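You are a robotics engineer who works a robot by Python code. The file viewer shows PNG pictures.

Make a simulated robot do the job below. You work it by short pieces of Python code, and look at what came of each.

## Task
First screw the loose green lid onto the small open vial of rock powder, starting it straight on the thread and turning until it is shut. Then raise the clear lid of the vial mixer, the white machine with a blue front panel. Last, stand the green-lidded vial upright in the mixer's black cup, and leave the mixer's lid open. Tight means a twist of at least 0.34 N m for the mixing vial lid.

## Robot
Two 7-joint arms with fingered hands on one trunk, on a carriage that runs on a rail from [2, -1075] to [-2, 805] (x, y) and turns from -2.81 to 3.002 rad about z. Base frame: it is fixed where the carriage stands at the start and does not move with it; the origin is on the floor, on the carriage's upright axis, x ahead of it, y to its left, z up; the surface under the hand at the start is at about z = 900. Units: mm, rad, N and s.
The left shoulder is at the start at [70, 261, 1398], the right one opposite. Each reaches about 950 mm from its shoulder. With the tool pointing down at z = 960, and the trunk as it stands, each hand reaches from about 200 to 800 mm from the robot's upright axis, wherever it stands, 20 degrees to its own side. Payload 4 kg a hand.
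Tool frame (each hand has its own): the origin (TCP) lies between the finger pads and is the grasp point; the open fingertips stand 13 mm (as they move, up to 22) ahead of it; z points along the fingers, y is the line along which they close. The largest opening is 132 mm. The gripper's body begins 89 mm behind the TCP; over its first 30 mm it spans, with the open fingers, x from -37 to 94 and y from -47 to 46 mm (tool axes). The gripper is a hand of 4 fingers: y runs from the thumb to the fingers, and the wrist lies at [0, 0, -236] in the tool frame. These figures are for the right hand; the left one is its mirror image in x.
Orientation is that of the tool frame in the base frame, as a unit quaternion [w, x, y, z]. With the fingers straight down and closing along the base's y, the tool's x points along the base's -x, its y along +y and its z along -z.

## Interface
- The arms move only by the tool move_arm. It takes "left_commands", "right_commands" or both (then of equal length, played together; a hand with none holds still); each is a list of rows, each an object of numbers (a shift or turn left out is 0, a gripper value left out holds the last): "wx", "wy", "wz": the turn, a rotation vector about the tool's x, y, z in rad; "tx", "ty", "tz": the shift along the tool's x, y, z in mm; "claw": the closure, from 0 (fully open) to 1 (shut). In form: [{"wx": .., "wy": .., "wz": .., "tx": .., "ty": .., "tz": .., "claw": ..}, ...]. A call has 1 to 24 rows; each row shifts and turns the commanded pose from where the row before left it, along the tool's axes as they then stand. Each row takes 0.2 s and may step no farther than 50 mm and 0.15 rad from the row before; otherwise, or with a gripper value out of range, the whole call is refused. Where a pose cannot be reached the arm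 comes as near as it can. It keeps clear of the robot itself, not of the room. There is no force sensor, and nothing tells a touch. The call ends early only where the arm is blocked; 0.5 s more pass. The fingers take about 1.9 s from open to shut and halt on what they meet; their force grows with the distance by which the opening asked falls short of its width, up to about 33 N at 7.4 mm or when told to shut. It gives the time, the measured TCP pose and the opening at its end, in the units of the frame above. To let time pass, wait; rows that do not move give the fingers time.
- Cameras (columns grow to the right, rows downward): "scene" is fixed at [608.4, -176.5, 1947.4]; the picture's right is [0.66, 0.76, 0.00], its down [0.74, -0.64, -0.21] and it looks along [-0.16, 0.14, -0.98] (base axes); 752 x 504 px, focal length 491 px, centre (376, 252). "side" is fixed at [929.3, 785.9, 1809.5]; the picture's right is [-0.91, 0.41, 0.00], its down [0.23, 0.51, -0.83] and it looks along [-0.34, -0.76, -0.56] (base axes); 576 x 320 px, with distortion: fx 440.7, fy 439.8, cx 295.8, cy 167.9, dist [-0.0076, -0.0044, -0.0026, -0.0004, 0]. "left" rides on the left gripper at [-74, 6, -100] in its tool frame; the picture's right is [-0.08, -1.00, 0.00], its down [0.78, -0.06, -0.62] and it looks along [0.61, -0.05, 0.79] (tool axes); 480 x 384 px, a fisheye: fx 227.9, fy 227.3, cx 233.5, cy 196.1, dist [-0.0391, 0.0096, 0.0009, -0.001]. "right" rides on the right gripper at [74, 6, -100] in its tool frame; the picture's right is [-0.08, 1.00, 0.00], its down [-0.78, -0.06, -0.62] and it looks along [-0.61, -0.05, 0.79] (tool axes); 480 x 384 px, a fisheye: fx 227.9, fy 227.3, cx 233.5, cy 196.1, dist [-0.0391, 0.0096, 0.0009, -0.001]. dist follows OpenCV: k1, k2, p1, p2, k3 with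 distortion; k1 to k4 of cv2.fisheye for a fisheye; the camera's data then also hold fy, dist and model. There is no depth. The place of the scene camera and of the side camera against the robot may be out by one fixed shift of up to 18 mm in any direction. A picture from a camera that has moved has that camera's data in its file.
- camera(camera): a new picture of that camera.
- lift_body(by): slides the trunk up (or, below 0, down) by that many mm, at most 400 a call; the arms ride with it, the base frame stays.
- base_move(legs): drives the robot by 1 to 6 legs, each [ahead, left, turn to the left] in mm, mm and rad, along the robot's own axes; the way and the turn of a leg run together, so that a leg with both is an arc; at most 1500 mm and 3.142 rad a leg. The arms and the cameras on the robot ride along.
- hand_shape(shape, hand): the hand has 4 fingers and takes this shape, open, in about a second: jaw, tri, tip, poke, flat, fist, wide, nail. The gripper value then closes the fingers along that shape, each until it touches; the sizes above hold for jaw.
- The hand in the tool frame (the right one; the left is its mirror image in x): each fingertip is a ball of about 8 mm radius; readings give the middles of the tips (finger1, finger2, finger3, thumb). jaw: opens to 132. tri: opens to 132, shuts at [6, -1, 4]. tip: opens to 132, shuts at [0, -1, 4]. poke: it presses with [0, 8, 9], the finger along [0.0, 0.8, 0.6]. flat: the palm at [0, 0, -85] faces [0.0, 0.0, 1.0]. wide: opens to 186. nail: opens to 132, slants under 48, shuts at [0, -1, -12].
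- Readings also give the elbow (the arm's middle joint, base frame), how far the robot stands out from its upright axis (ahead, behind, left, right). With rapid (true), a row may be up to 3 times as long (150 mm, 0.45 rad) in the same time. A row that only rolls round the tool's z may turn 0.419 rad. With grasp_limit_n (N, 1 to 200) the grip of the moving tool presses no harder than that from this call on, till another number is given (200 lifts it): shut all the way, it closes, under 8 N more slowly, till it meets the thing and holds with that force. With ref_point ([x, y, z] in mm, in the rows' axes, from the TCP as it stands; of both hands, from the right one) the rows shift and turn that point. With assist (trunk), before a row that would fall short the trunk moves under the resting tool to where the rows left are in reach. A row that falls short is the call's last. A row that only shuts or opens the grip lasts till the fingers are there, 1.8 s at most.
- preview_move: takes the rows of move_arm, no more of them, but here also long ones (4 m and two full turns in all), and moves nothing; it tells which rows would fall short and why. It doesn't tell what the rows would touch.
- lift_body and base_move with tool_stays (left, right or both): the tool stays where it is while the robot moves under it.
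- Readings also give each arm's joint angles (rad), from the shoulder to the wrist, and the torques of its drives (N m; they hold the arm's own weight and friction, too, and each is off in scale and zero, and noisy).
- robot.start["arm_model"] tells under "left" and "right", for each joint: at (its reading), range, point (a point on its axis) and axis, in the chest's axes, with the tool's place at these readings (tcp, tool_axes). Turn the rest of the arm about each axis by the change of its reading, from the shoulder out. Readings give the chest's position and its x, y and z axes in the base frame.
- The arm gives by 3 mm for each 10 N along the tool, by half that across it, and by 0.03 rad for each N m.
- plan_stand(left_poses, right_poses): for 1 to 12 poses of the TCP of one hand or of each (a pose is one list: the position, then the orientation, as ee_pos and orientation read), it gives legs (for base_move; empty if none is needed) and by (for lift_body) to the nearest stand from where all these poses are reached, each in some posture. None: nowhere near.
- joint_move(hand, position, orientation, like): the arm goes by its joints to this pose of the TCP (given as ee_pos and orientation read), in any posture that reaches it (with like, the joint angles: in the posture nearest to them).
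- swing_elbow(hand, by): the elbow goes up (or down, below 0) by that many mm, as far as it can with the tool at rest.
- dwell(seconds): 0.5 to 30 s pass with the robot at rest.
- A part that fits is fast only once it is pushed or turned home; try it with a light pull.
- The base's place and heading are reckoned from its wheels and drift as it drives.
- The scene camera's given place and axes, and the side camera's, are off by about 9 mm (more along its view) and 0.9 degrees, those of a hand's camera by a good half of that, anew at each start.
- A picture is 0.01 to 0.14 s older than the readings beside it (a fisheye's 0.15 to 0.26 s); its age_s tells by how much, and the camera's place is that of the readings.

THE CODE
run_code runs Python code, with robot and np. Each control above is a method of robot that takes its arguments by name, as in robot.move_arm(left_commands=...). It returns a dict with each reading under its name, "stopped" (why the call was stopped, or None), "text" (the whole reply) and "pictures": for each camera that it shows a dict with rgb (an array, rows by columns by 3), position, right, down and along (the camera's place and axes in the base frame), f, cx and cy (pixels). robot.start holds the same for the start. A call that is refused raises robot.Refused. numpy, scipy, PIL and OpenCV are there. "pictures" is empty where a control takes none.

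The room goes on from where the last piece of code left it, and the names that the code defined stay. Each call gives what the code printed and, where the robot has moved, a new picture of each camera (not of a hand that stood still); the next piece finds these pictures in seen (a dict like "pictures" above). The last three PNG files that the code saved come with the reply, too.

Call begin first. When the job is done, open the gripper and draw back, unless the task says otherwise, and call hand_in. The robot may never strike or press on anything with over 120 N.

Request:
begin()

```text
The code runs in /workdir/runs/start0.
time_s: 0.0
left_ee_pos: [394.6, 107.2, 1427.2]
left_orientation: [0.001, 0.0, 1.0, 0.0]
left_opening: 131.8
left_shape: jaw
left_fingertips: [[-23.1, 73.5, 4.5], [-0.2, 74.1, 5.1], [22.6, 74.5, 4.6], [0.1, -76.0, 4.0]]
left_joint angles: [2.136, 0.538, -1.525, 1.784, -1.014, 1.78, -0.251]
left_joint torques: [16.14, 1.25, 6.8, -4.06, 0.46, 0.28, -0.26]
left_elbow: [356.1, 424.7, 1578.4]
right_ee_pos: [361.5, -193.9, 1444.9]
right_orientation: [0.002, 0.001, 1.0, 0.001]
right_opening: 131.8
right_shape: jaw
right_fingertips: [[23.5, 73.7, 5.5], [-0.2, 74.4, 5.6], [-22.4, 74.0, 5.5], [-0.4, -75.2, 3.4]]
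right_joint angles: [-0.161, 2.56, 0.609, 1.983, -0.574, 1.401, 2.304]
right_joint torques: [10.69, 3.91, 5.07, -6.48, 0.83, 0.06, 0.04]
right_elbow: [147.8, -450.1, 1707.0]
trunk travel left (down, up): [-875.0, 65.0]
robot x, y, heading: [-2.7, -3.0, -0.0]
stands out: [504.0, 218.0, 1015.0, 1285.0]
chest position: [-0.1, 0.4, 1397.8]
chest axes: [[1.0, 0.0, 0.0], [0.0, 1.0, 0.0], [0.0, 0.0, 1.0]]
at 0 s; pictures: scene, right, left, side
```

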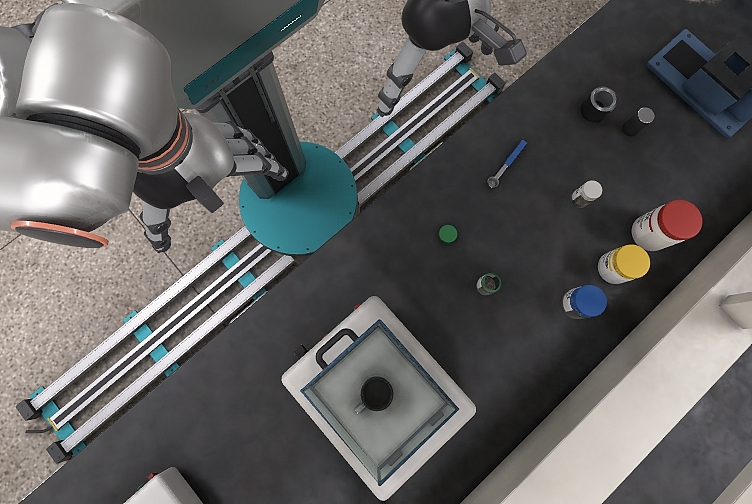

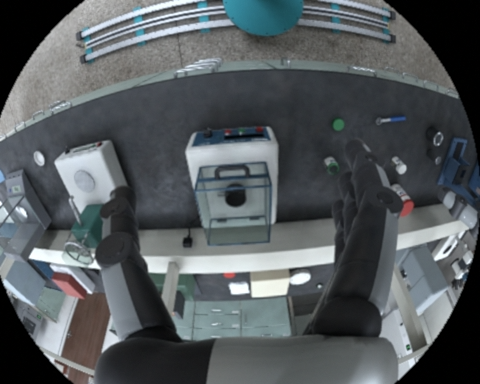

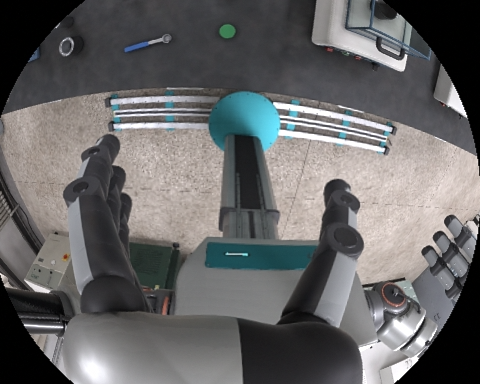

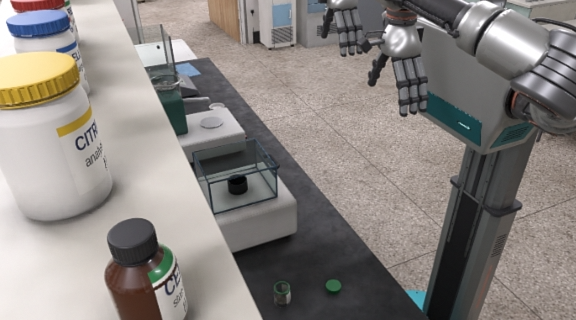

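```python
import numpy as np, cv2, json
from PIL import Image
S=robot.start
print(S.keys())
for k,v in S['pictures'].items():
    print(k,{a:(b if a!='rgb' else b.shape) for a,b in v.items()})
print(json.dumps(S['arm_model'],default=str))
def crop(p,x0,y0,x1,y1,s,name):
    im=Image.fromarray(p['rgb'][y0:y1,x0:x1]).resize(((x1-x0)*s,(y1-y0)*s),Image.BICUBIC)
    im.save(name)
P0=S['pictures']
crop(P0['scene'],260,200,540,504,4,'a.png')
crop(P0['side'],170,120,390,320,5,'b.png')
crop(P0['right'],160,90,380,270,5,'c.png')
```

```text
dict_keys(['stopped', 'text', 'time_s', 'left_ee_pos', 'left_orientation', 'left_opening', 'left_shape', 'left_fingertips', 'left_joint angles', 'left_joint torques', 'left_elbow', 'right_ee_pos', 'right_orientation', 'right_opening', 'right_shape', 'right_fingertips', 'right_joint angles', 'right_joint torques', 'right_elbow', 'trunk travel left (down, up)', 'robot x, y, heading', 'stands out', 'chest position', 'chest axes', 'pictures', 'arm_model'])
scene {'position': array([ 608.4, -176.5, 1947.4]), 'right': array([0.655 , 0.7557, 0.    ]), 'down': array([ 0.7387, -0.6403, -0.2106]), 'along': array([-0.1591,  0.1379, -0.9776]), 'f': 491.1, 'cx': 376.0, 'cy': 252.0, 'age_s': 0.112, 'rgb': (504, 752, 3)}
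right {'position': array([ 286.6, -187.9, 1545.4]), 'right': array([ 8.010e-02,  9.968e-01, -7.000e-04]), 'down': array([ 0.783 , -0.0625,  0.6188]), 'along': array([ 0.6168, -0.0501, -0.7855]), 'f': 227.9, 'cx': 233.5, 'cy': 196.1, 'fy': 227.3, 'dist': array([-0.0391,  0.0096,  0.0009, -0.001 ]), 'model': 'fisheye', 'age_s': 0.252, 'rgb': (384, 480, 3)}
left {'position': array([ 468.1,  110.5, 1528.4]), 'right': array([ 7.690e-02, -9.971e-01, -6.000e-04]), 'down': array([-0.7846, -0.0609,  0.617 ]), 'along': array([-0.6152, -0.0469, -0.787 ]), 'f': 227.9, 'cx': 233.5, 'cy': 196.1, 'fy': 227.3, 'dist': array([-0.0391,  0.0096,  0.0009, -0.001 ]), 'model': 'fisheye', 'age_s': 0.206, 'rgb': (384, 480, 3)}
side {'position': array([ 929.3,  785.9, 1809.5]), 'right': array([-0.9104,  0.4138,  0.    ]), 'down': array([ 0.2303,  0.5067, -0.8308]), 'along': array([-0.3438, -0.7563, -0.5566]), 'f': 440.7, 'cx': 295.8, 'cy': 167.9, 'fy': 439.8, 'dist': array([-0.0076, -0.0044, -0.0026, -0.0004,  0.    ]), 'model': 'radial', 'age_s': 0.106, 'rgb': (320, 576, 3)}
{"left": {"at": [2.13663, 0.53774, -1.52455, 1.78442, -1.01439, 1.78076, -0.2522], "range": [[-1.15192, 2.96706], [-0.40143, 2.56563], [-2.56563, 2.56563], [0.03491, 2.51327], [-2.86234, 2.86234], [-2.00713, 2.00713], [-3.00197, 3.00197]], "point": [[70.0, 187.9, 0.0], [70.0, 261.0, 0.0], [151.0, 318.3, 51.5], [352.9, 425.0, 181.4], [403.6, 334.8, 219.6], [395.8, 105.9, 266.5], [395.8, 105.9, 211.5]], "axis": [[0.0, -1.0, 0.0], [-0.5362, 0.0, 0.8441], [-0.725, -0.5122, -0.4605], [0.5556, -0.0396, -0.8305], [-0.2442, 0.947, -0.2085], [0.9683, 0.2497, -0.0001], [0.0, 0.0001, 1.0]], "slides": [false, false, false, false, false, false, false], "tcp": [395.7, 105.8, 30.1], "tool_axes": [[-1.0, -0.0002, 0.0], [-0.0002, 1.0, -0.0001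], [0.0, -0.0001, -1.0]]}, "right": {"at": [-0.16005, 2.56005, 0.60964, 1.98287, -0.57474, 1.40237, 2.30349], "range": [[-1.15192, 2.96706], [-0.40143, 2.56563], [-2.56563, 2.56563], [0.03491, 2.51327], [-2.86234, 2.86234], [-2.00713, 2.00713], [-3.00197, 3.00197]], "point": [[70.0, -188.0, 0.0], [70.0, -261.1, 0.0], [84.9, -322.5, 92.2], [146.6, -450.8, 313.0], [238.8, -390.9, 321.4], [360.5, -194.8, 284.2], [360.6, -194.7, 229.2]], "axis": [[0.0, -1.0, 0.0], [-0.9872, 0.0, 0.1594], [0.1332, -0.5494, 0.8249], [-0.4935, 0.685, 0.5359], [0.7342, 0.6584, -0.1655], [-0.6677, 0.7444, -0.0003], [0.0018, 0.0012, -1.0]], "slides": [false, false, false, false, false, false, false], "tcp": [361.0, -194.5, 47.9], "tool_axes": [[-1.0, 0.0017, -0.0018], [0.0017, 1.0, 0.0012], [0.0018, 0.0012, -1.0]]}}
at 0 s; pictures: a.png, b.png, c.png
```

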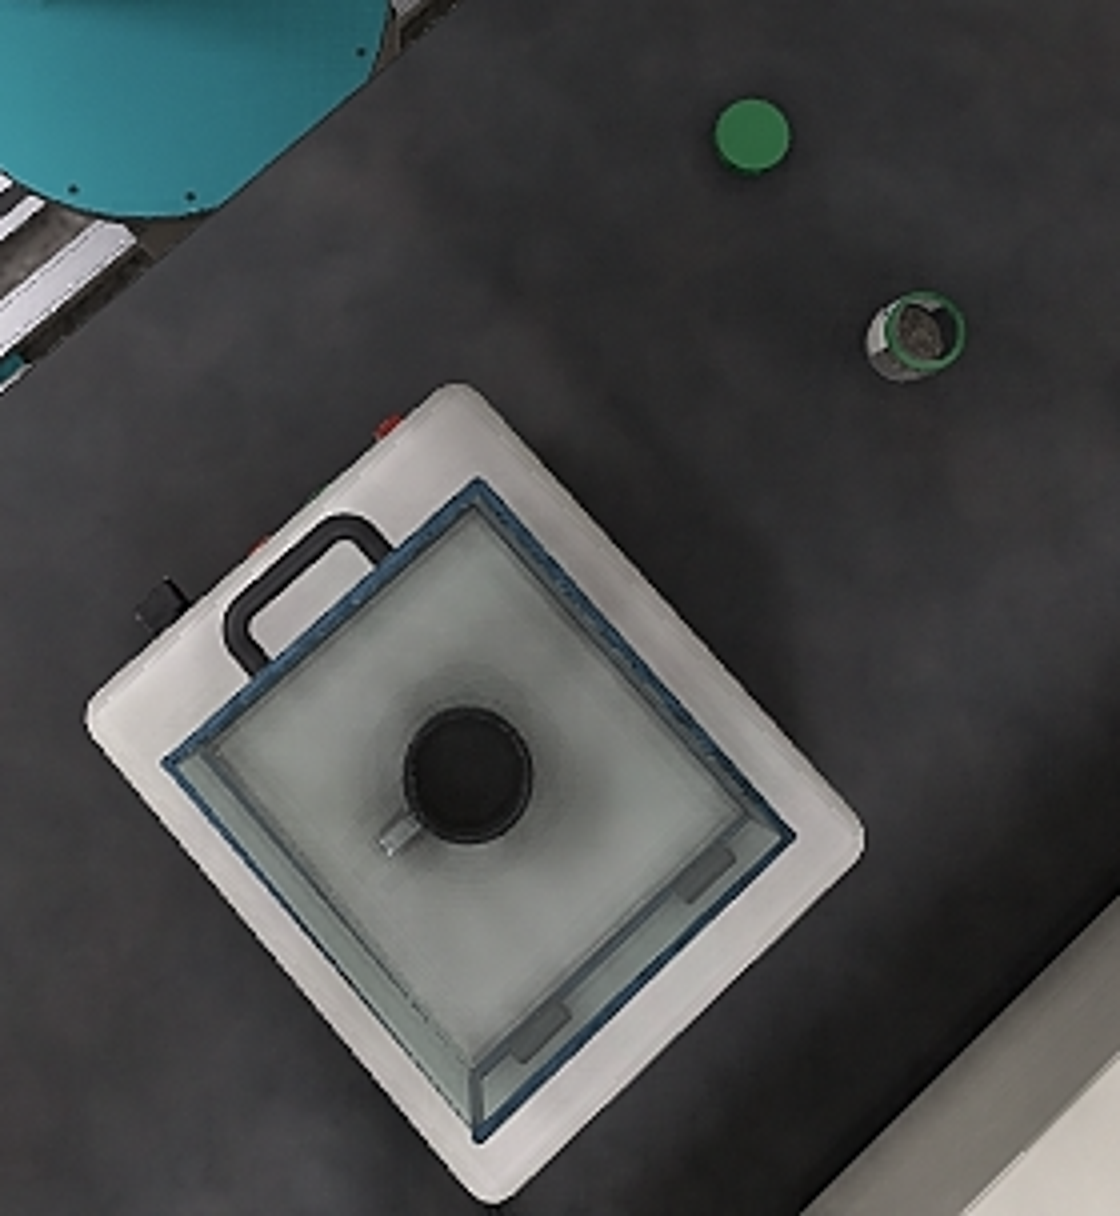

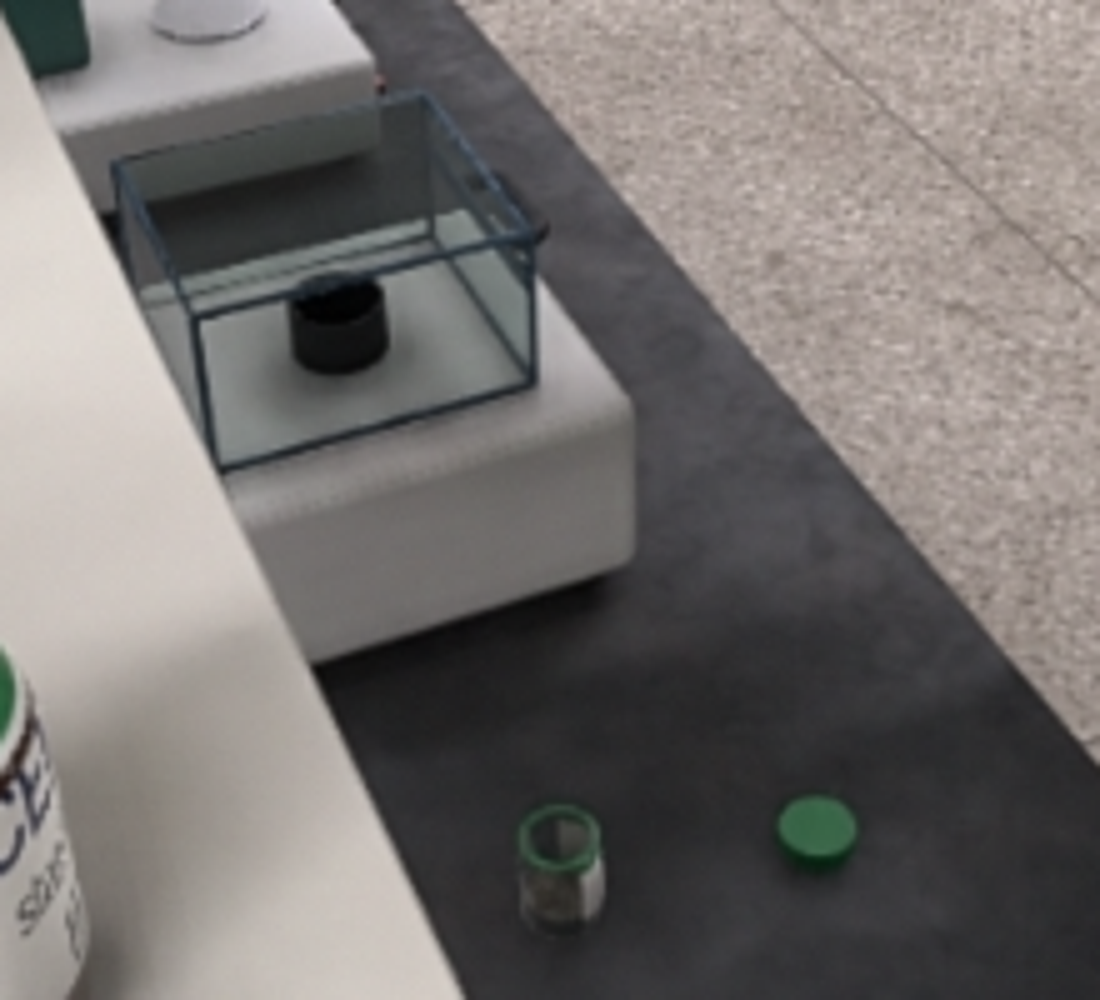

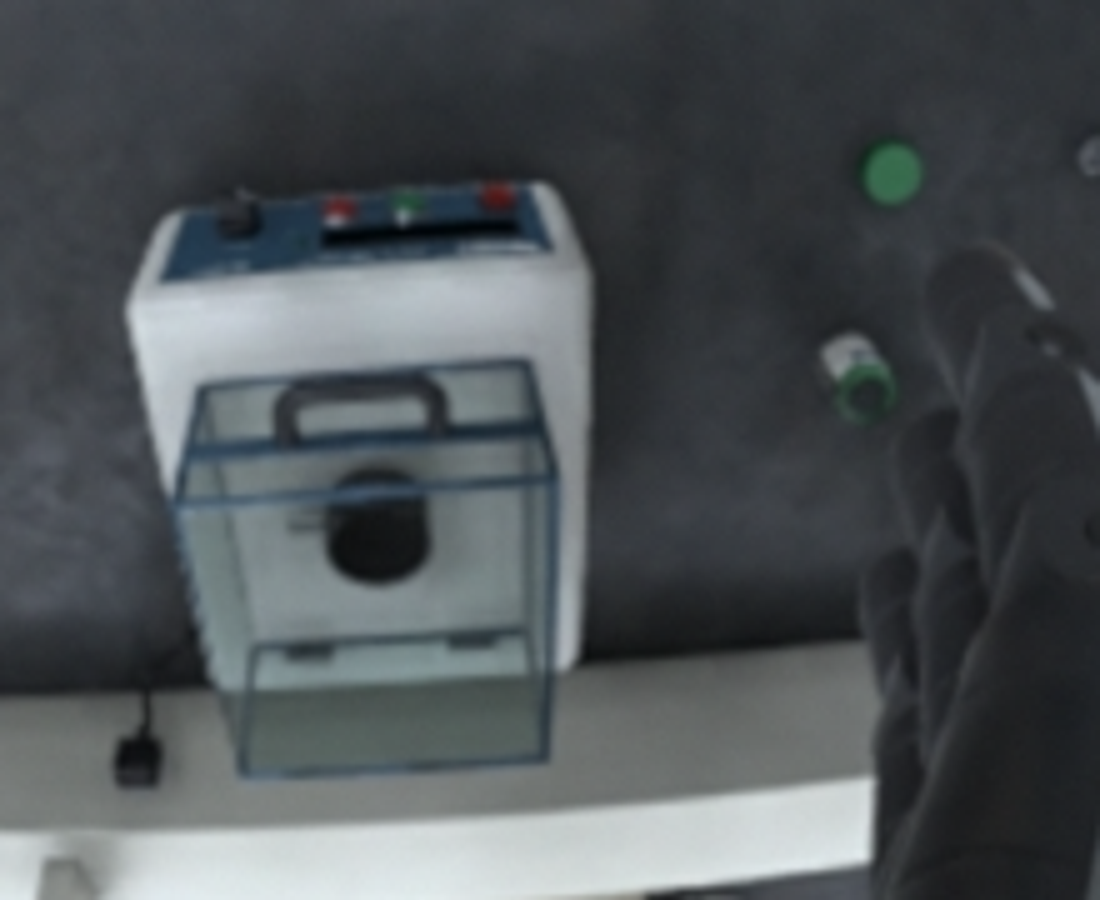

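```python
from scipy.spatial.transform import Rotation as Rot
from scipy.optimize import least_squares
np.set_printoptions(precision=2,suppress=True,linewidth=160)
def camR(p): return np.array([p['right'],p['down'],p['along']]).T
def Kmat(p): return np.array([[p['f'],0,p['cx']],[0,p.get('fy',p['f']),p['cy']],[0,0,1.]])
def ray_c(p,u,v):
    m=p.get('model')
    x=(u-p['cx'])/p['f']; y=(v-p['cy'])/p.get('fy',p['f'])
    if m=='fisheye':
        td=np.hypot(x,y); th=td; k=p['dist']
        for i in range(30):
            th=td/(1+k[0]*th**2+k[1]*th**4+k[2]*th**6+k[3]*th**8)
        d=np.array([np.sin(th)*x/max(td,1e-9),np.sin(th)*y/max(td,1e-9),np.cos(th)])
    elif m=='radial':
        q=cv2.undistortPoints(np.array([[[u,v]]],float),Kmat(p),np.array(p['dist']))[0,0]
        d=np.array([q[0],q[1],1])
    else: d=np.array([x,y,1])
    return d/np.linalg.norm(d)
def ray(p,u,v):
    d=camR(p)@ray_c(p,u,v); return np.array(p['position'],float),d/np.linalg.norm(d)
def proj(p,X):
    X=np.atleast_2d(np.array(X,float))
    c=(X-p['position'])@camR(p); m=p.get('model')
    if m=='fisheye':
        r=np.hypot(c[:,0],c[:,1]); th=np.arctan2(r,c[:,2]); k=p['dist']
        td=th*(1+k[0]*th**2+k[1]*th**4+k[2]*th**6+k[3]*th**8)
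        x=td*c[:,0]/np.maximum(r,1e-9); y=td*c[:,1]/np.maximum(r,1e-9)
    else:
        x=c[:,0]/c[:,2]; y=c[:,1]/c[:,2]
        if m=='radial':
            k1,k2,p1,p2,k3=p['dist']; r2=x*x+y*y; f=1+k1*r2+k2*r2**2+k3*r2**3
            x,y=x*f+2*p1*x*y+p2*(r2+2*x*x), y*f+p1*(r2+2*y*y)+2*p2*x*y
    return np.c_[x*p['f']+p['cx'],y*p.get('fy',p['f'])+p['cy']]
def onz(p,u,v,z):
    o,d=ray(p,u,v); return o+d*(z-o[2])/d[2]
def tri(obs):
    A=np.zeros((3,3));b=np.zeros(3);rs=[]
    for p,u,v in obs:
        o,d=ray(p,u,v); M=np.eye(3)-np.outer(d,d); A+=M;b+=M@o; rs.append((o,M))
    X=np.linalg.solve(A,b); return X,np.array([np.linalg.norm(M@(X-o)) for o,M in rs])
sc=lambda x,y:(P0['scene'],260+x/4-.5,200+y/4-.5)
sd=lambda x,y:(P0['side'],170+x/5-.5,120+y/5-.5)
rt=lambda x,y:(P0['right'],160+x/5-.5,90+y/5-.5)
print('lid',tri([sc(753,133),sd(817,827),rt(893,175),(P0['left'],227,31)]))
print('vial top',tri([sc(926,331),sd(559,836),rt(866,395)]))
print('hood top FL',tri([sc(478,480),sd(531,236),rt(555,482)]))
print('hood top FR',tri([sc(163,764),sd(423,92),rt(178,503)]))
print('hood top BL',tri([sc(793,836),sd(198,317),rt(547,762)]))
print('hood top BR',tri([sc(479,1140),sd(115,163),rt(242,776)]))
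print('hood bot FL',tri([sc(475,505),sd(533,384),rt(527,362)]))
print('hood bot BL',tri([sc(742,815),sd(221,468),rt(527,630)]))
print('cup top',tri([sc(468,775),sd(338,298),rt(379,535)]))
print('handle',tri([sc(290,570),sd(522,205),rt(361,386)]))
for nm,uv in dict(yellow=(631,261),blue=(589,301),red=(682,218),white=(592,189)).items():
    print(nm,onz(P0['scene'],*uv,1000))
print('edge',onz(P0['scene'],230,325,900),onz(P0['scene'],500,95,900))
print('back',onz(P0['scene'],460,503,900),onz(P0['scene'],750,225,900))
```

```text
lid (array([515.91, 119.26, 920.74]), array([ 8.08,  4.23,  6.18, 11.75]))
vial top (array([653.49,  98.57, 962.47]), array([5.64, 3.26, 3.28]))
hood top FL (array([ 569.38, -132.81, 1155.15]), array([3.24, 2.11, 1.94]))
hood top FR (array([ 570.42, -296.58, 1156.09]), array([2.1 , 2.34, 2.68]))
hood top BL (array([ 752.  , -131.33, 1156.25]), array([3.2 , 2.18, 1.71]))
hood top BR (array([ 754.55, -295.13, 1154.79]), array([2.75, 2.81, 0.15]))
hood bot FL (array([ 570.29, -134.58, 1052.87]), array([2.67, 1.54, 2.12]))
hood bot BL (array([ 749.84, -134.16, 1054.44]), array([4.52, 2.61, 2.88]))
cup top (array([ 654.51, -214.61, 1082.66]), array([1.13, 3.71, 2.79]))
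handle (array([ 542.  , -214.31, 1117.27]), array([1.16, 2.07, 1.99]))
yellow [ 796.19  324.06 1000.  ]
blue [ 796.9   204.67 1000.  ]
red [ 803.07  466.01 1000.  ]
white [ 642.51  374.07 1000.  ]
edge [ 355.07 -365.38  900.  ] [343.9  437.26 900.  ]
back [ 927.36 -234.5   900.  ] [932.7  635.17 900.  ]
at 0 s; pictures: none, as the robot has not moved
```

```python
def plane(p,a,b):
    o,d1=ray(p,*a);_,d2=ray(p,*b);n=np.cross(d1,d2);n/=np.linalg.norm(n);return n,n@o
n1,c1=plane(P0['scene'],(530,503),(751,263)); n2,c2=plane(P0['side'],(116,0),(263,319))
for y in(-200,0,200):
    print('shelf edge',np.linalg.solve(np.array([n1,n2,[0,1,0]]),[c1,c2,y]))
ST={'r':S}
def upd(r):
    ST['r']=r
    if r.get('stopped'): print('STOPPED:',r['stopped'])
    return r
def q2R(q): return Rot.from_quat([q[1],q[2],q[3],q[0]]).as_matrix()
def R2q(R):
    q=Rot.from_matrix(R).as_quat(); return [float(q[3]),float(q[0]),float(q[1]),float(q[2])]
def pose(h,r=None):
    r=r or ST['r']; return np.array(r[h+'_ee_pos'],float),q2R(r[h+'_orientation'])
def show(h,r=None):
    r=r or ST['r']; p,R=pose(h,r)
    print(h,'p',p,'z',np.round(R[:,2],3).tolist(),'y',np.round(R[:,1],3).tolist(),'open',r[h+'_opening'],'q',r[h+'_joint angles'],'elb',r[h+'_elbow'])
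def tips(h,r=None):
    r=r or ST['r']; p,R=pose(h,r); return p+np.array(r[h+'_fingertips'])@R.T
for shp in ['tri','tip','jaw']:
    r=upd(robot.hand_shape(shape=shp,hand='left'))
    print(shp,r['left_opening'],r['left_fingertips'])
    for c in (0.5,0.7):
        r=upd(robot.move_arm(left_commands=[{'claw':c}]))
        print(' ',c,r['left_opening'],r['left_fingertips'])
print(r['text'])
```

```text
shelf edge [ 828.34 -200.   1389.13]
shelf edge [ 825.96    0.   1374.98]
shelf edge [ 823.59  200.   1360.83]
tri 131.9 [[-23.1, 73.5, 4.5], [-0.2, 74.1, 5.1], [23.1, 98.7, -8.3], [-0.1, -76.3, 2.1]]
  0.5 67.2 [[-23.4, 40.3, 4.9], [-0.1, 39.9, 5.1], [23.1, 102.7, -12.7], [0.3, -45.0, 3.1]]
  0.7 36.9 [[-23.2, 26.9, 5.1], [0.1, 26.4, 4.7], [23.0, 100.1, -10.4], [0.6, -28.5, 4.0]]
tip 132.2 [[-22.5, 99.0, -9.1], [-0.2, 73.5, 5.9], [23.4, 98.7, -8.6], [0.0, -72.8, 4.6]]
  0.5 65.8 [[-23.3, 102.4, -12.7], [0.5, 41.1, 6.6], [23.1, 97.6, -7.9], [0.1, -42.4, 2.9]]
  0.7 40.1 [[-22.2, 101.6, -10.6], [-0.6, 26.3, 4.6], [22.6, 100.9, -12.2], [0.0, -29.2, 3.0]]
jaw 132.1 [[-23.0, 73.9, 7.7], [0.4, 73.0, 5.9], [23.4, 75.0, 4.8], [-0.3, -72.1, 5.1]]
  0.5 64.4 [[-22.6, 40.3, 5.6], [-0.2, 40.6, 5.2], [23.2, 39.9, 5.2], [-0.3, -42.1, 3.7]]
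  0.7 39.7 [[-23.1, 28.1, 4.7], [-0.2, 28.3, 4.6], [22.9, 28.6, 4.9], [0.0, -28.4, 3.5]]
time_s: 12.8
left_ee_pos: [394.6, 107.2, 1427.2]
left_orientation: [0.001, 0.0, 1.0, 0.0]
left_opening: 39.7
left_shape: jaw
left_fingertips: [[-23.1, 28.1, 4.7], [-0.2, 28.3, 4.6], [22.9, 28.6, 4.9], [0.0, -28.4, 3.5]]
left_joint angles: [2.136, 0.538, -1.525, 1.784, -1.014, 1.78, -0.251]
left_joint torques: [16.11, 1.1, 6.88, -4.31, 0.43, 0.21, -0.28]
left_elbow: [356.1, 424.7, 1578.4]
right_ee_pos: [361.5, -193.9, 1444.9]
right_orientation: [0.002, 0.001, 1.0, 0.001]
right_opening: 131.8
right_shape: jaw
right_fingertips: [[23.5, 73.7, 5.5], [-0.2, 74.4, 5.6], [-22.4, 74.0, 5.5], [-0.4, -75.2, 3.4]]
right_joint angles: [-0.161, 2.56, 0.609, 1.983, -0.574, 1.401, 2.304]
right_joint torques: [10.81, 3.97, 5.1, -6.39, 0.87, 0.08, 0.04]
right_elbow: [147.8, -450.1, 1707.0]
left joints allow a turn about the tool's z of: [2.793, -3.84]
trunk travel left (down, up): [-875.0, 65.0]
robot x, y, heading: [-2.7, -3.0, -0.0]
stands out: [504.0, 219.0, 1015.0, 1285.0]
chest position: [-0.1, 0.4, 1397.8]
chest axes: [[1.0, 0.0, 0.0], [0.0, 1.0, 0.0], [0.0, 0.0, 1.0]]
at 13 s; pictures: scene, left, side
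```

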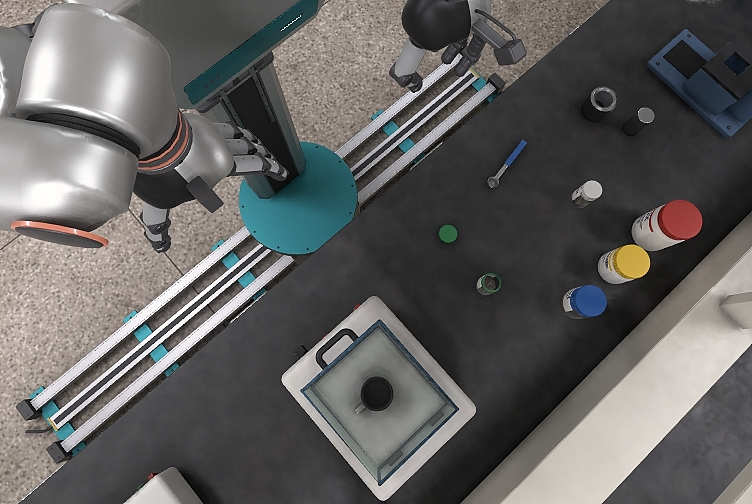

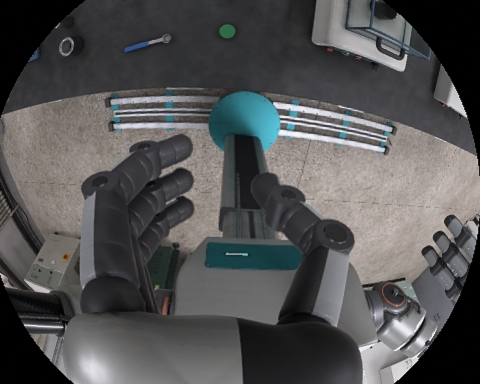

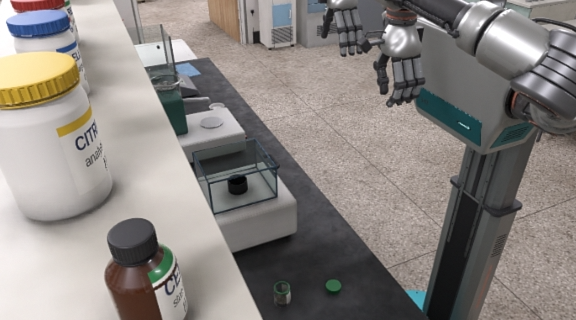

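```python
AM=S['arm_model']
def fk(h,q,chest=None,full=False):
    m=AM[h]; R=np.eye(3); t=np.zeros(3); pts=[]
    for i in range(7):
        a=np.array(m['axis'][i],float); a/=np.linalg.norm(a); c=np.array(m['point'][i],float)
        pts.append(R@c+t)
        Ri=Rot.from_rotvec(a*(q[i]-m['at'][i])).as_matrix()
        t=R@(c-Ri@c)+t; R=R@Ri
    ch=np.array(ST['r']['chest position'] if chest is None else chest,float)
    p=R@np.array(m['tcp'])+t+ch; Rt=R@np.array(m['tool_axes']).T
    if full: return p,Rt,np.array(pts)+ch
    return p,Rt
def ik(h,p,R,q0,chest=None,w=0.5):
    rg=np.array(AM[h]['range']); q0=np.clip(np.array(q0,float),rg[:,0]+.03,rg[:,1]-.03)
    def f(q):
        pp,RR=fk(h,q,chest); return np.r_[pp-p,200*Rot.from_matrix(RR@R.T).as_rotvec(),w*(q-q0)]
    s=least_squares(f,q0,bounds=(rg[:,0]+.02,rg[:,1]-.02))
    return s.x,np.linalg.norm(s.fun[:6])
def frame(z,y):
    z=np.array(z,float);z/=np.linalg.norm(z);y=np.array(y,float);y-=z*(y@z);y/=np.linalg.norm(y)
    return np.array([np.cross(y,z),y,z]).T
def Rz(a): return Rot.from_euler('z',a,degrees=True).as_matrix()
def Ry(a): return Rot.from_euler('y',a,degrees=True).as_matrix()
def Rx(a): return Rot.from_euler('x',a,degrees=True).as_matrix()
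DOWN=frame([0,0,-1],[0,1,0])
def rows_for(p0,R0,wps,step=30,astep=0.12):
    rows=[];pc,Rc=p0,R0
    for p1,R1 in wps:
        p1=np.array(p1,float)
        rv=Rot.from_matrix(Rc.T@R1).as_rotvec()
        n=int(max(1,np.ceil(np.linalg.norm(p1-pc)/step-1e-6),np.ceil(np.linalg.norm(rv)/astep-1e-6)))
        pa,Ra=pc,Rc
        for i in range(1,n+1):
            pn=pa+(p1-pa)*i/n; Rn=Ra@Rot.from_rotvec(rv*i/n).as_matrix()
            t=Rc.T@(pn-pc); w=Rot.from_matrix(Rc.T@Rn).as_rotvec()
            rows.append(dict(tx=float(t[0]),ty=float(t[1]),tz=float(t[2]),wx=float(w[0]),wy=float(w[1]),wz=float(w[2])))
            pc,Rc=pn,Rn
    return rows
def prev(h,wps):
    p0,R0=pose(h); rows=rows_for(p0,R0,wps,step=100,astep=0.4)
    r=robot.preview_move(**{h+'_commands':rows[:24]}); print(r['text']); return r
for h in('left','right'):
    p,R,pts=fk(h,S[h+'_joint angles'],full=True); print(p,pose(h)[0]); print(pts)
    print(np.linalg.norm(pts[3]-pts[1]),np.linalg.norm(pts[5]-pts[3]))
prev('left',[([516,119,1100],DOWN)])
```

```text
[ 395.76  106.12 1427.69] [ 394.6  107.2 1427.2]
[[  69.9   188.3  1397.8 ]
 [  69.9   261.4  1397.8 ]
 [ 150.92  318.72 1449.24]
 [ 352.89  425.49 1578.99]
 [ 403.69  335.33 1617.15]
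 [ 396.11  106.43 1664.09]
 [ 396.05  106.38 1609.09]]
373.9443390700068 333.02862452026415
[ 361.09 -193.91 1445.33] [ 361.5 -193.9 1444.9]
[[  69.9  -187.6  1397.8 ]
 [  69.9  -260.7  1397.8 ]
 [  84.89 -322.1  1489.98]
 [ 146.81 -450.43 1710.71]
 [ 239.05 -390.57 1718.97]
 [ 360.79 -194.53 1681.63]
 [ 360.84 -194.35 1626.63]]
373.9286697288115 334.8449889872498
every row is in reach
left fingertips at the last pose, as now bent (base frame): [[539.0, 146.0, 1095.0], [516.0, 146.0, 1095.0], [493.0, 146.0, 1095.0], [516.0, 89.0, 1097.0]]
at 13 s; pictures: scene, side
```

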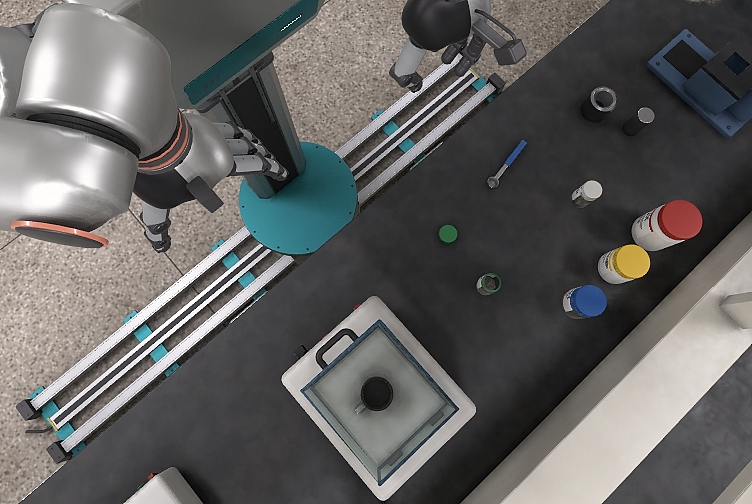

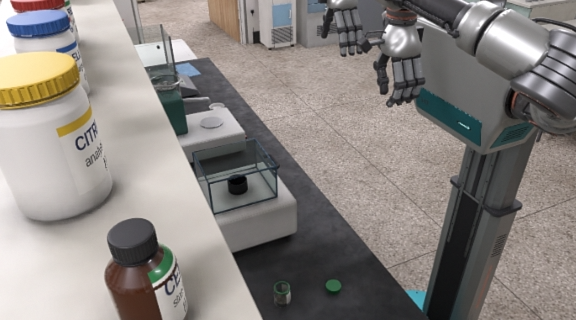

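```python
CMD={h:pose(h) for h in('left','right')}
def sync(h): CMD[h]=pose(h)
def apply_rows(p,R,rows):
    for r in rows:
        p=p+R@np.array([r.get('tx',0),r.get('ty',0),r.get('tz',0)]); R=R@Rot.from_rotvec([r.get('wx',0),r.get('wy',0),r.get('wz',0)]).as_matrix()
    return p,R
def send(h,rows,**kw):
    for i in range(0,len(rows),24):
        r=upd(robot.move_arm(**{h+'_commands':rows[i:i+24]},**kw))
        CMD[h]=apply_rows(*CMD[h],rows[i:i+24])
        if r['stopped']:
            print(r['text'][:600]); sync(h); break
    return r
def go(h,p,R=None,step=30,astep=0.12,claw=None,via=(),quiet=False,**kw):
    R=CMD[h][1] if R is None else R
    rows=rows_for(*CMD[h],list(via)+[(p,R)],step,astep)
    if claw is not None: rows[0]['claw']=claw
    r=send(h,rows,**kw)
    pm,Rm=pose(h)
    if not quiet: print(h,'at',pm,'err',pm-np.array(p),'rot err deg',np.degrees(Rot.from_matrix(Rm@R.T).as_rotvec()),'open',r[h+'_opening'],'q',r[h+'_joint angles'],'chest z',r['chest position'][2])
    return r
def claw(h,c,**kw):
    r=upd(robot.move_arm(**{h+'_commands':[{'claw':c}]},**kw)); print(h,'opening',r[h+'_opening'],r[h+'_fingertips']); return r
SH={}
def snap(name,cam):
    r=robot.camera(camera=cam); p=dict(r['pictures'][cam]); p['cam']=cam
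    p['read']=ST['r']
    if cam in('left','right'): p['tool']=pose(cam, r if cam+'_ee_pos' in r else None)
    SH[name]=p; return p
def big(p,name,s=2,box=None,gamma=1.0):
    im=p['rgb']; 
    if box: x0,y0,x1,y1=box; im=im[y0:y1,x0:x1]
    if gamma!=1: im=(255*(im/255.)**gamma).astype(np.uint8)
    Image.fromarray(im).resize((im.shape[1]*s,im.shape[0]*s),Image.BICUBIC).save(name)
r=go('left',[620,110,1100],DOWN,claw=0.0)
p=snap('L1','left'); big(p,'a.png',3)
print(p['position'],p['tool'])
```

```text
left at [ 619.9  107.6 1098.8] err [-0.1 -2.4 -1.2] rot err deg [ 0.   -0.11  0.  ] open 132.1 q [1.58, 0.382, -1.787, 1.229, -1.491, 1.374, -0.733] chest z 1401.1
[ 691.6  112.4 1199.5] (array([ 619.9,  107.6, 1098.8]), array([[-1.,  0.,  0.],
       [ 0.,  1.,  0.],
       [-0.,  0., -1.]]))
at 16 s; pictures: scene, left, side, a.png
```

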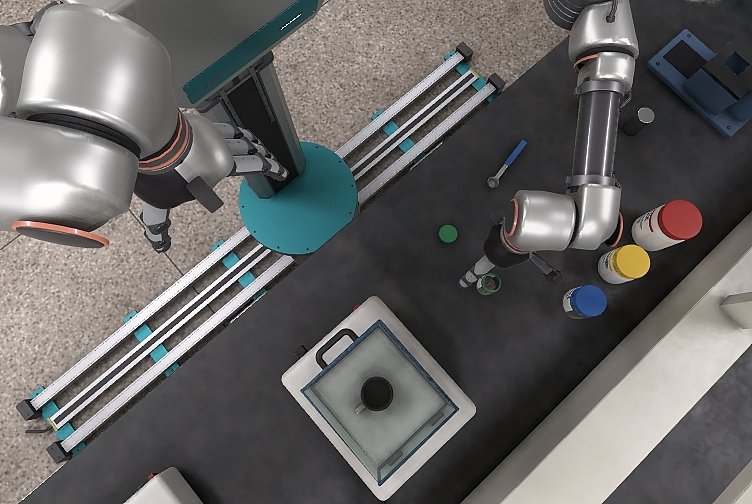

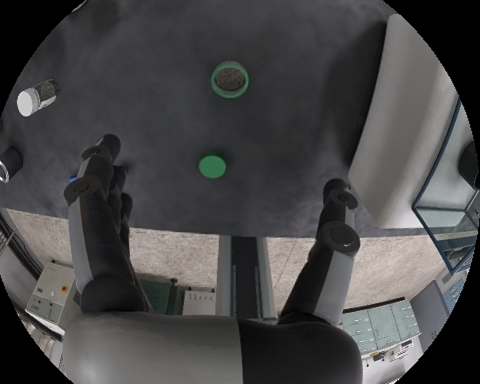

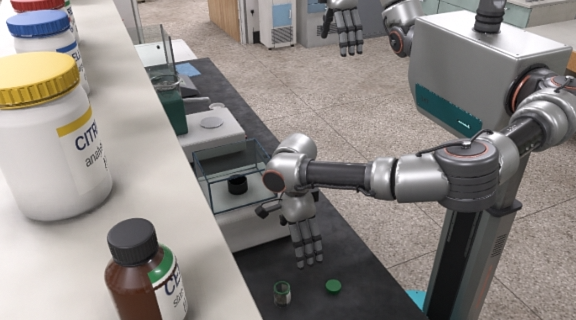

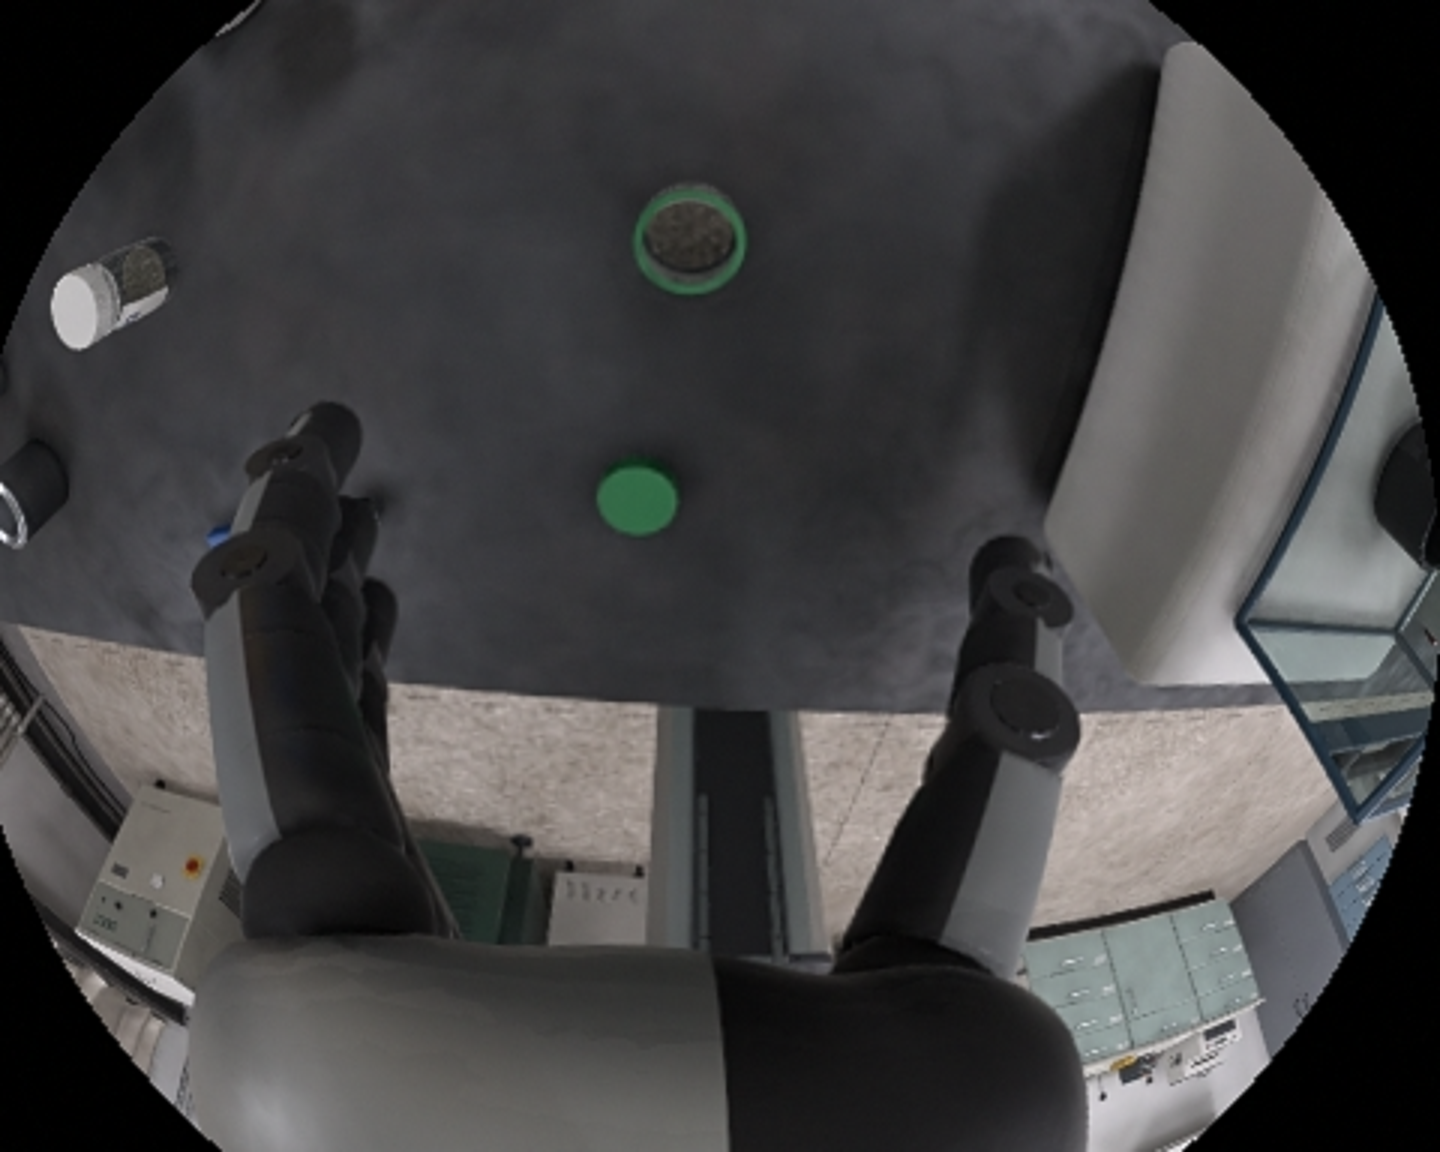

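```python
views=[('L2',[600,110,1030],0),('L3',[580,110,1030],-70),('L4',[580,110,1030],70),('L5',[560,110,1030],140),('L6',[540,115,1010],180),('L7',[516,119,990],90),('L8',[516,119,990],0)]
for nm,pp,yaw in views:
    go('left',pp,Rz(yaw)@DOWN,astep=0.14); robot.dwell(seconds=0.5); snap(nm,'left')
W=Image.new('RGB',(480*4,384*2))
for i,nm in enumerate(['L1']+[v[0] for v in views]): W.paste(Image.fromarray(SH[nm]['rgb']),(480*(i%4),384*(i//4)))
W.save('a.png')
```

```text
left at [ 599.2  108.7 1028.8] err [-0.8 -1.3 -1.2] rot err deg [ 0.   -0.11  0.  ] open 132.1 q [1.482, 0.387, -1.822, 1.257, -1.562, 1.274, -0.693] chest z 1401.1
left at [ 580.5  108.3 1030.9] err [ 0.5 -1.7  0.9] rot err deg [-0.03  0.16 -0.21] open 132.1 q [1.497, 0.415, -1.833, 1.349, -1.571, 1.274, -1.854] chest z 1397.3
left at [ 581.   108.8 1030.4] err [ 1.  -1.2  0.4] rot err deg [-0.1   0.35  0.05] open 132.1 q [1.501, 0.412, -1.847, 1.34, -1.559, 1.262, 0.588] chest z 1400.8
left at [ 561.2  108.3 1028.7] err [ 1.2 -1.7 -1.3] rot err deg [0.   0.   0.27] open 132.1 q [1.531, 0.435, -1.874, 1.429, -1.562, 1.25, 1.876] chest z 1393.5
left at [ 540.6  113.4 1010. ] err [ 0.6 -1.6  0. ] rot err deg [-0.   -0.11  0.23] open 132.1 q [1.499, 0.461, -1.881, 1.496, -1.613, 1.225, 2.627] chest z 1393.5
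left at [517.1 117.5 989.1] err [ 1.1 -1.5 -0.9] rot err deg [ 0.24  0.08 -0.16] open 132.1 q [1.503, 0.466, -1.948, 1.559, -1.632, 1.168, 1.117] chest z 1393.1
left at [515.5 116.5 990.5] err [-0.5 -2.5  0.5] rot err deg [0.23 0.23 0.  ] open 132.1 q [1.503, 0.466, -1.955, 1.555, -1.627, 1.159, -0.459] chest z 1398.1
at 36 s; pictures: scene, left, side, a.png
```

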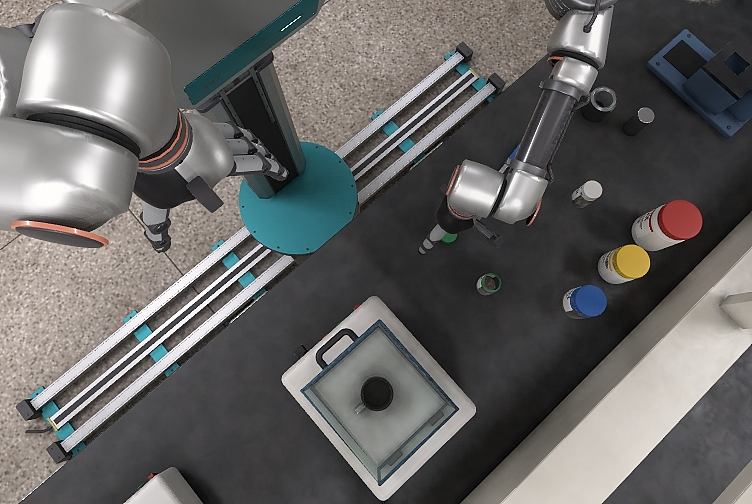

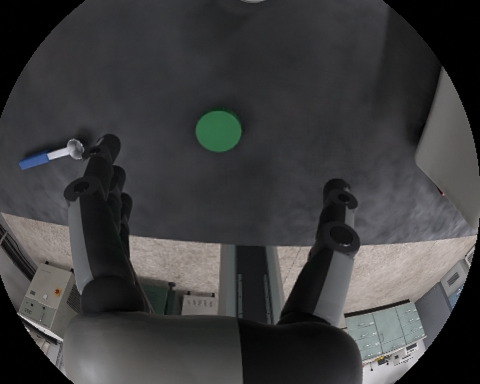

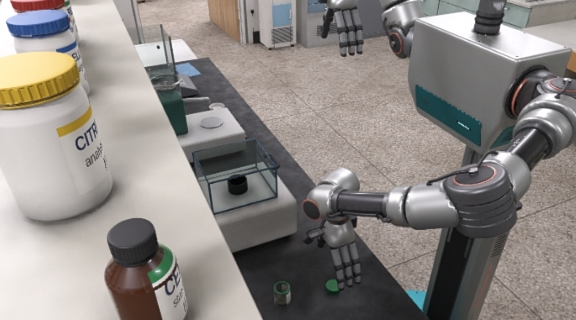

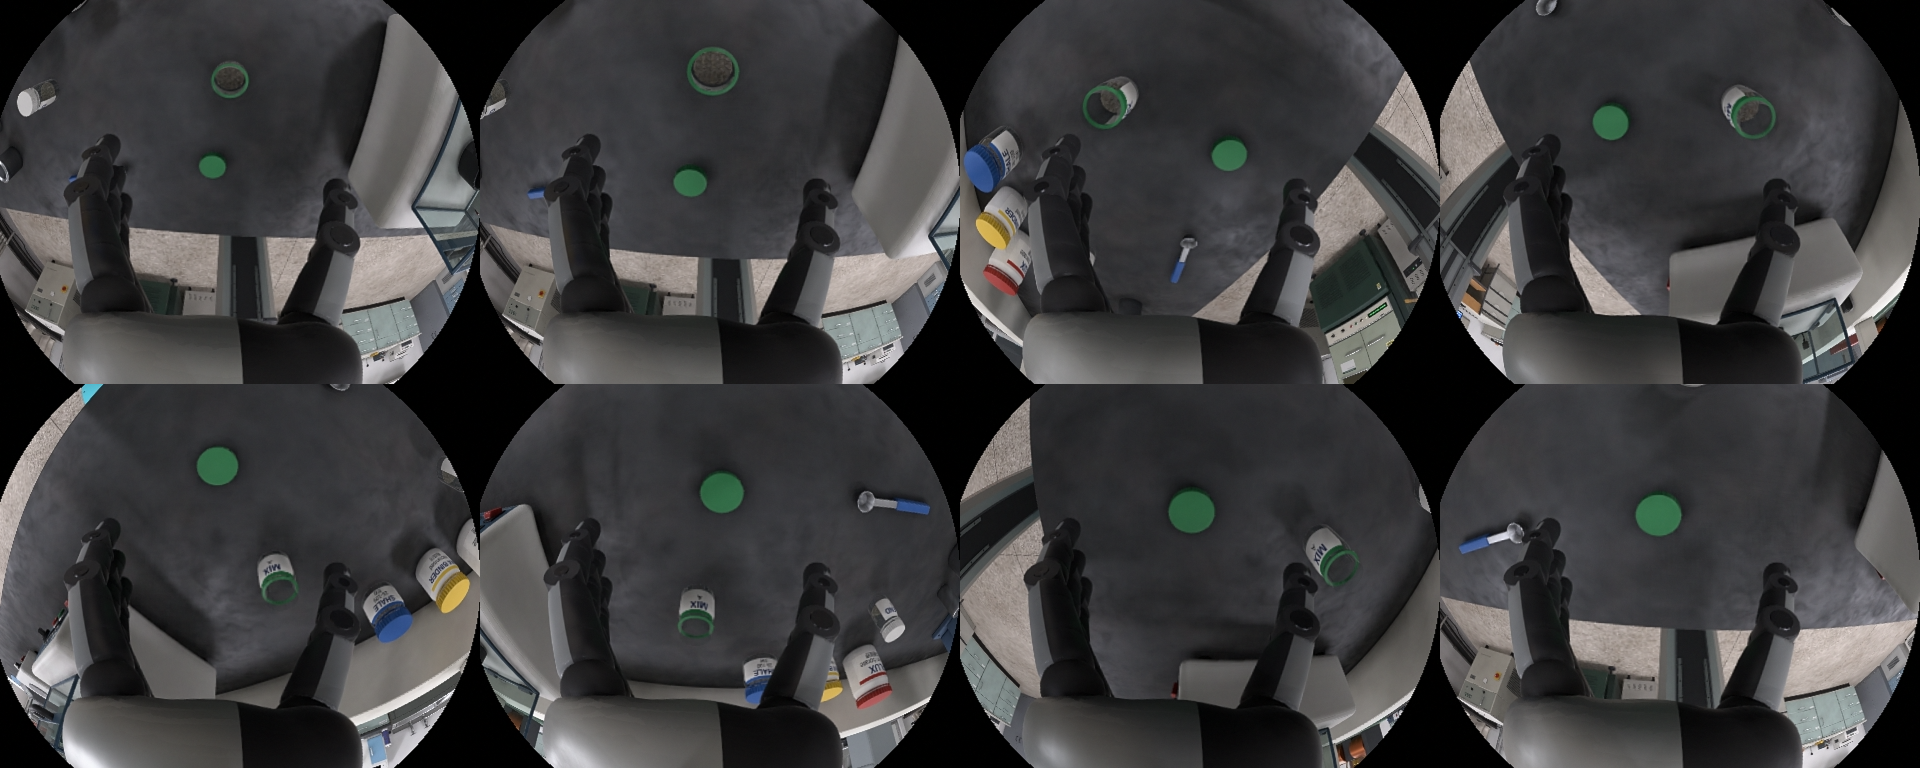

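```python
def cropc(p,X,half=40,s=6,gamma=0.7,pts=None,uv=None):
    u,v=proj(p,X)[0] if uv is None else uv
    x0=int(round(u))-half;y0=int(round(v))-half
    im=Image.fromarray(p['rgb']).crop((x0,y0,x0+2*half,y0+2*half)).resize((2*half*s,2*half*s),Image.BICUBIC)
    a=(255*(np.array(im)/255.)**gamma).astype(np.uint8)
    if pts is not None:
        for P,col in pts:
            for uu,vv in proj(p,P):
                cv2.circle(a,(int(round((uu-x0+.5)*s-.5)),int(round((vv-y0+.5)*s-.5))),1,col,-1)
    cv2.putText(a,f'{x0},{y0} x{s}',(3,14),0,0.5,(255,255,0),1)
    return a
def sheet(ims,name,cols=4):
    h=max(i.shape[0] for i in ims);w=max(i.shape[1] for i in ims);n=len(ims);rows=(n+cols-1)//cols
    W=np.zeros((h*rows,w*min(cols,n),3),np.uint8)
    for i,im in enumerate(ims): W[h*(i//cols):h*(i//cols)+im.shape[0],w*(i%cols):w*(i%cols)+im.shape[1]]=im
    Image.fromarray(W).save(name)
LN=['L%d'%i for i in range(1,9)]
sheet([cropc(SH[n],[516,119,915]) for n in LN],'a.png')
sheet([cropc(SH[n],[653,99,940]) for n in LN[:7]],'b.png')
```

```text
at 36 s; pictures: a.png, b.png
```

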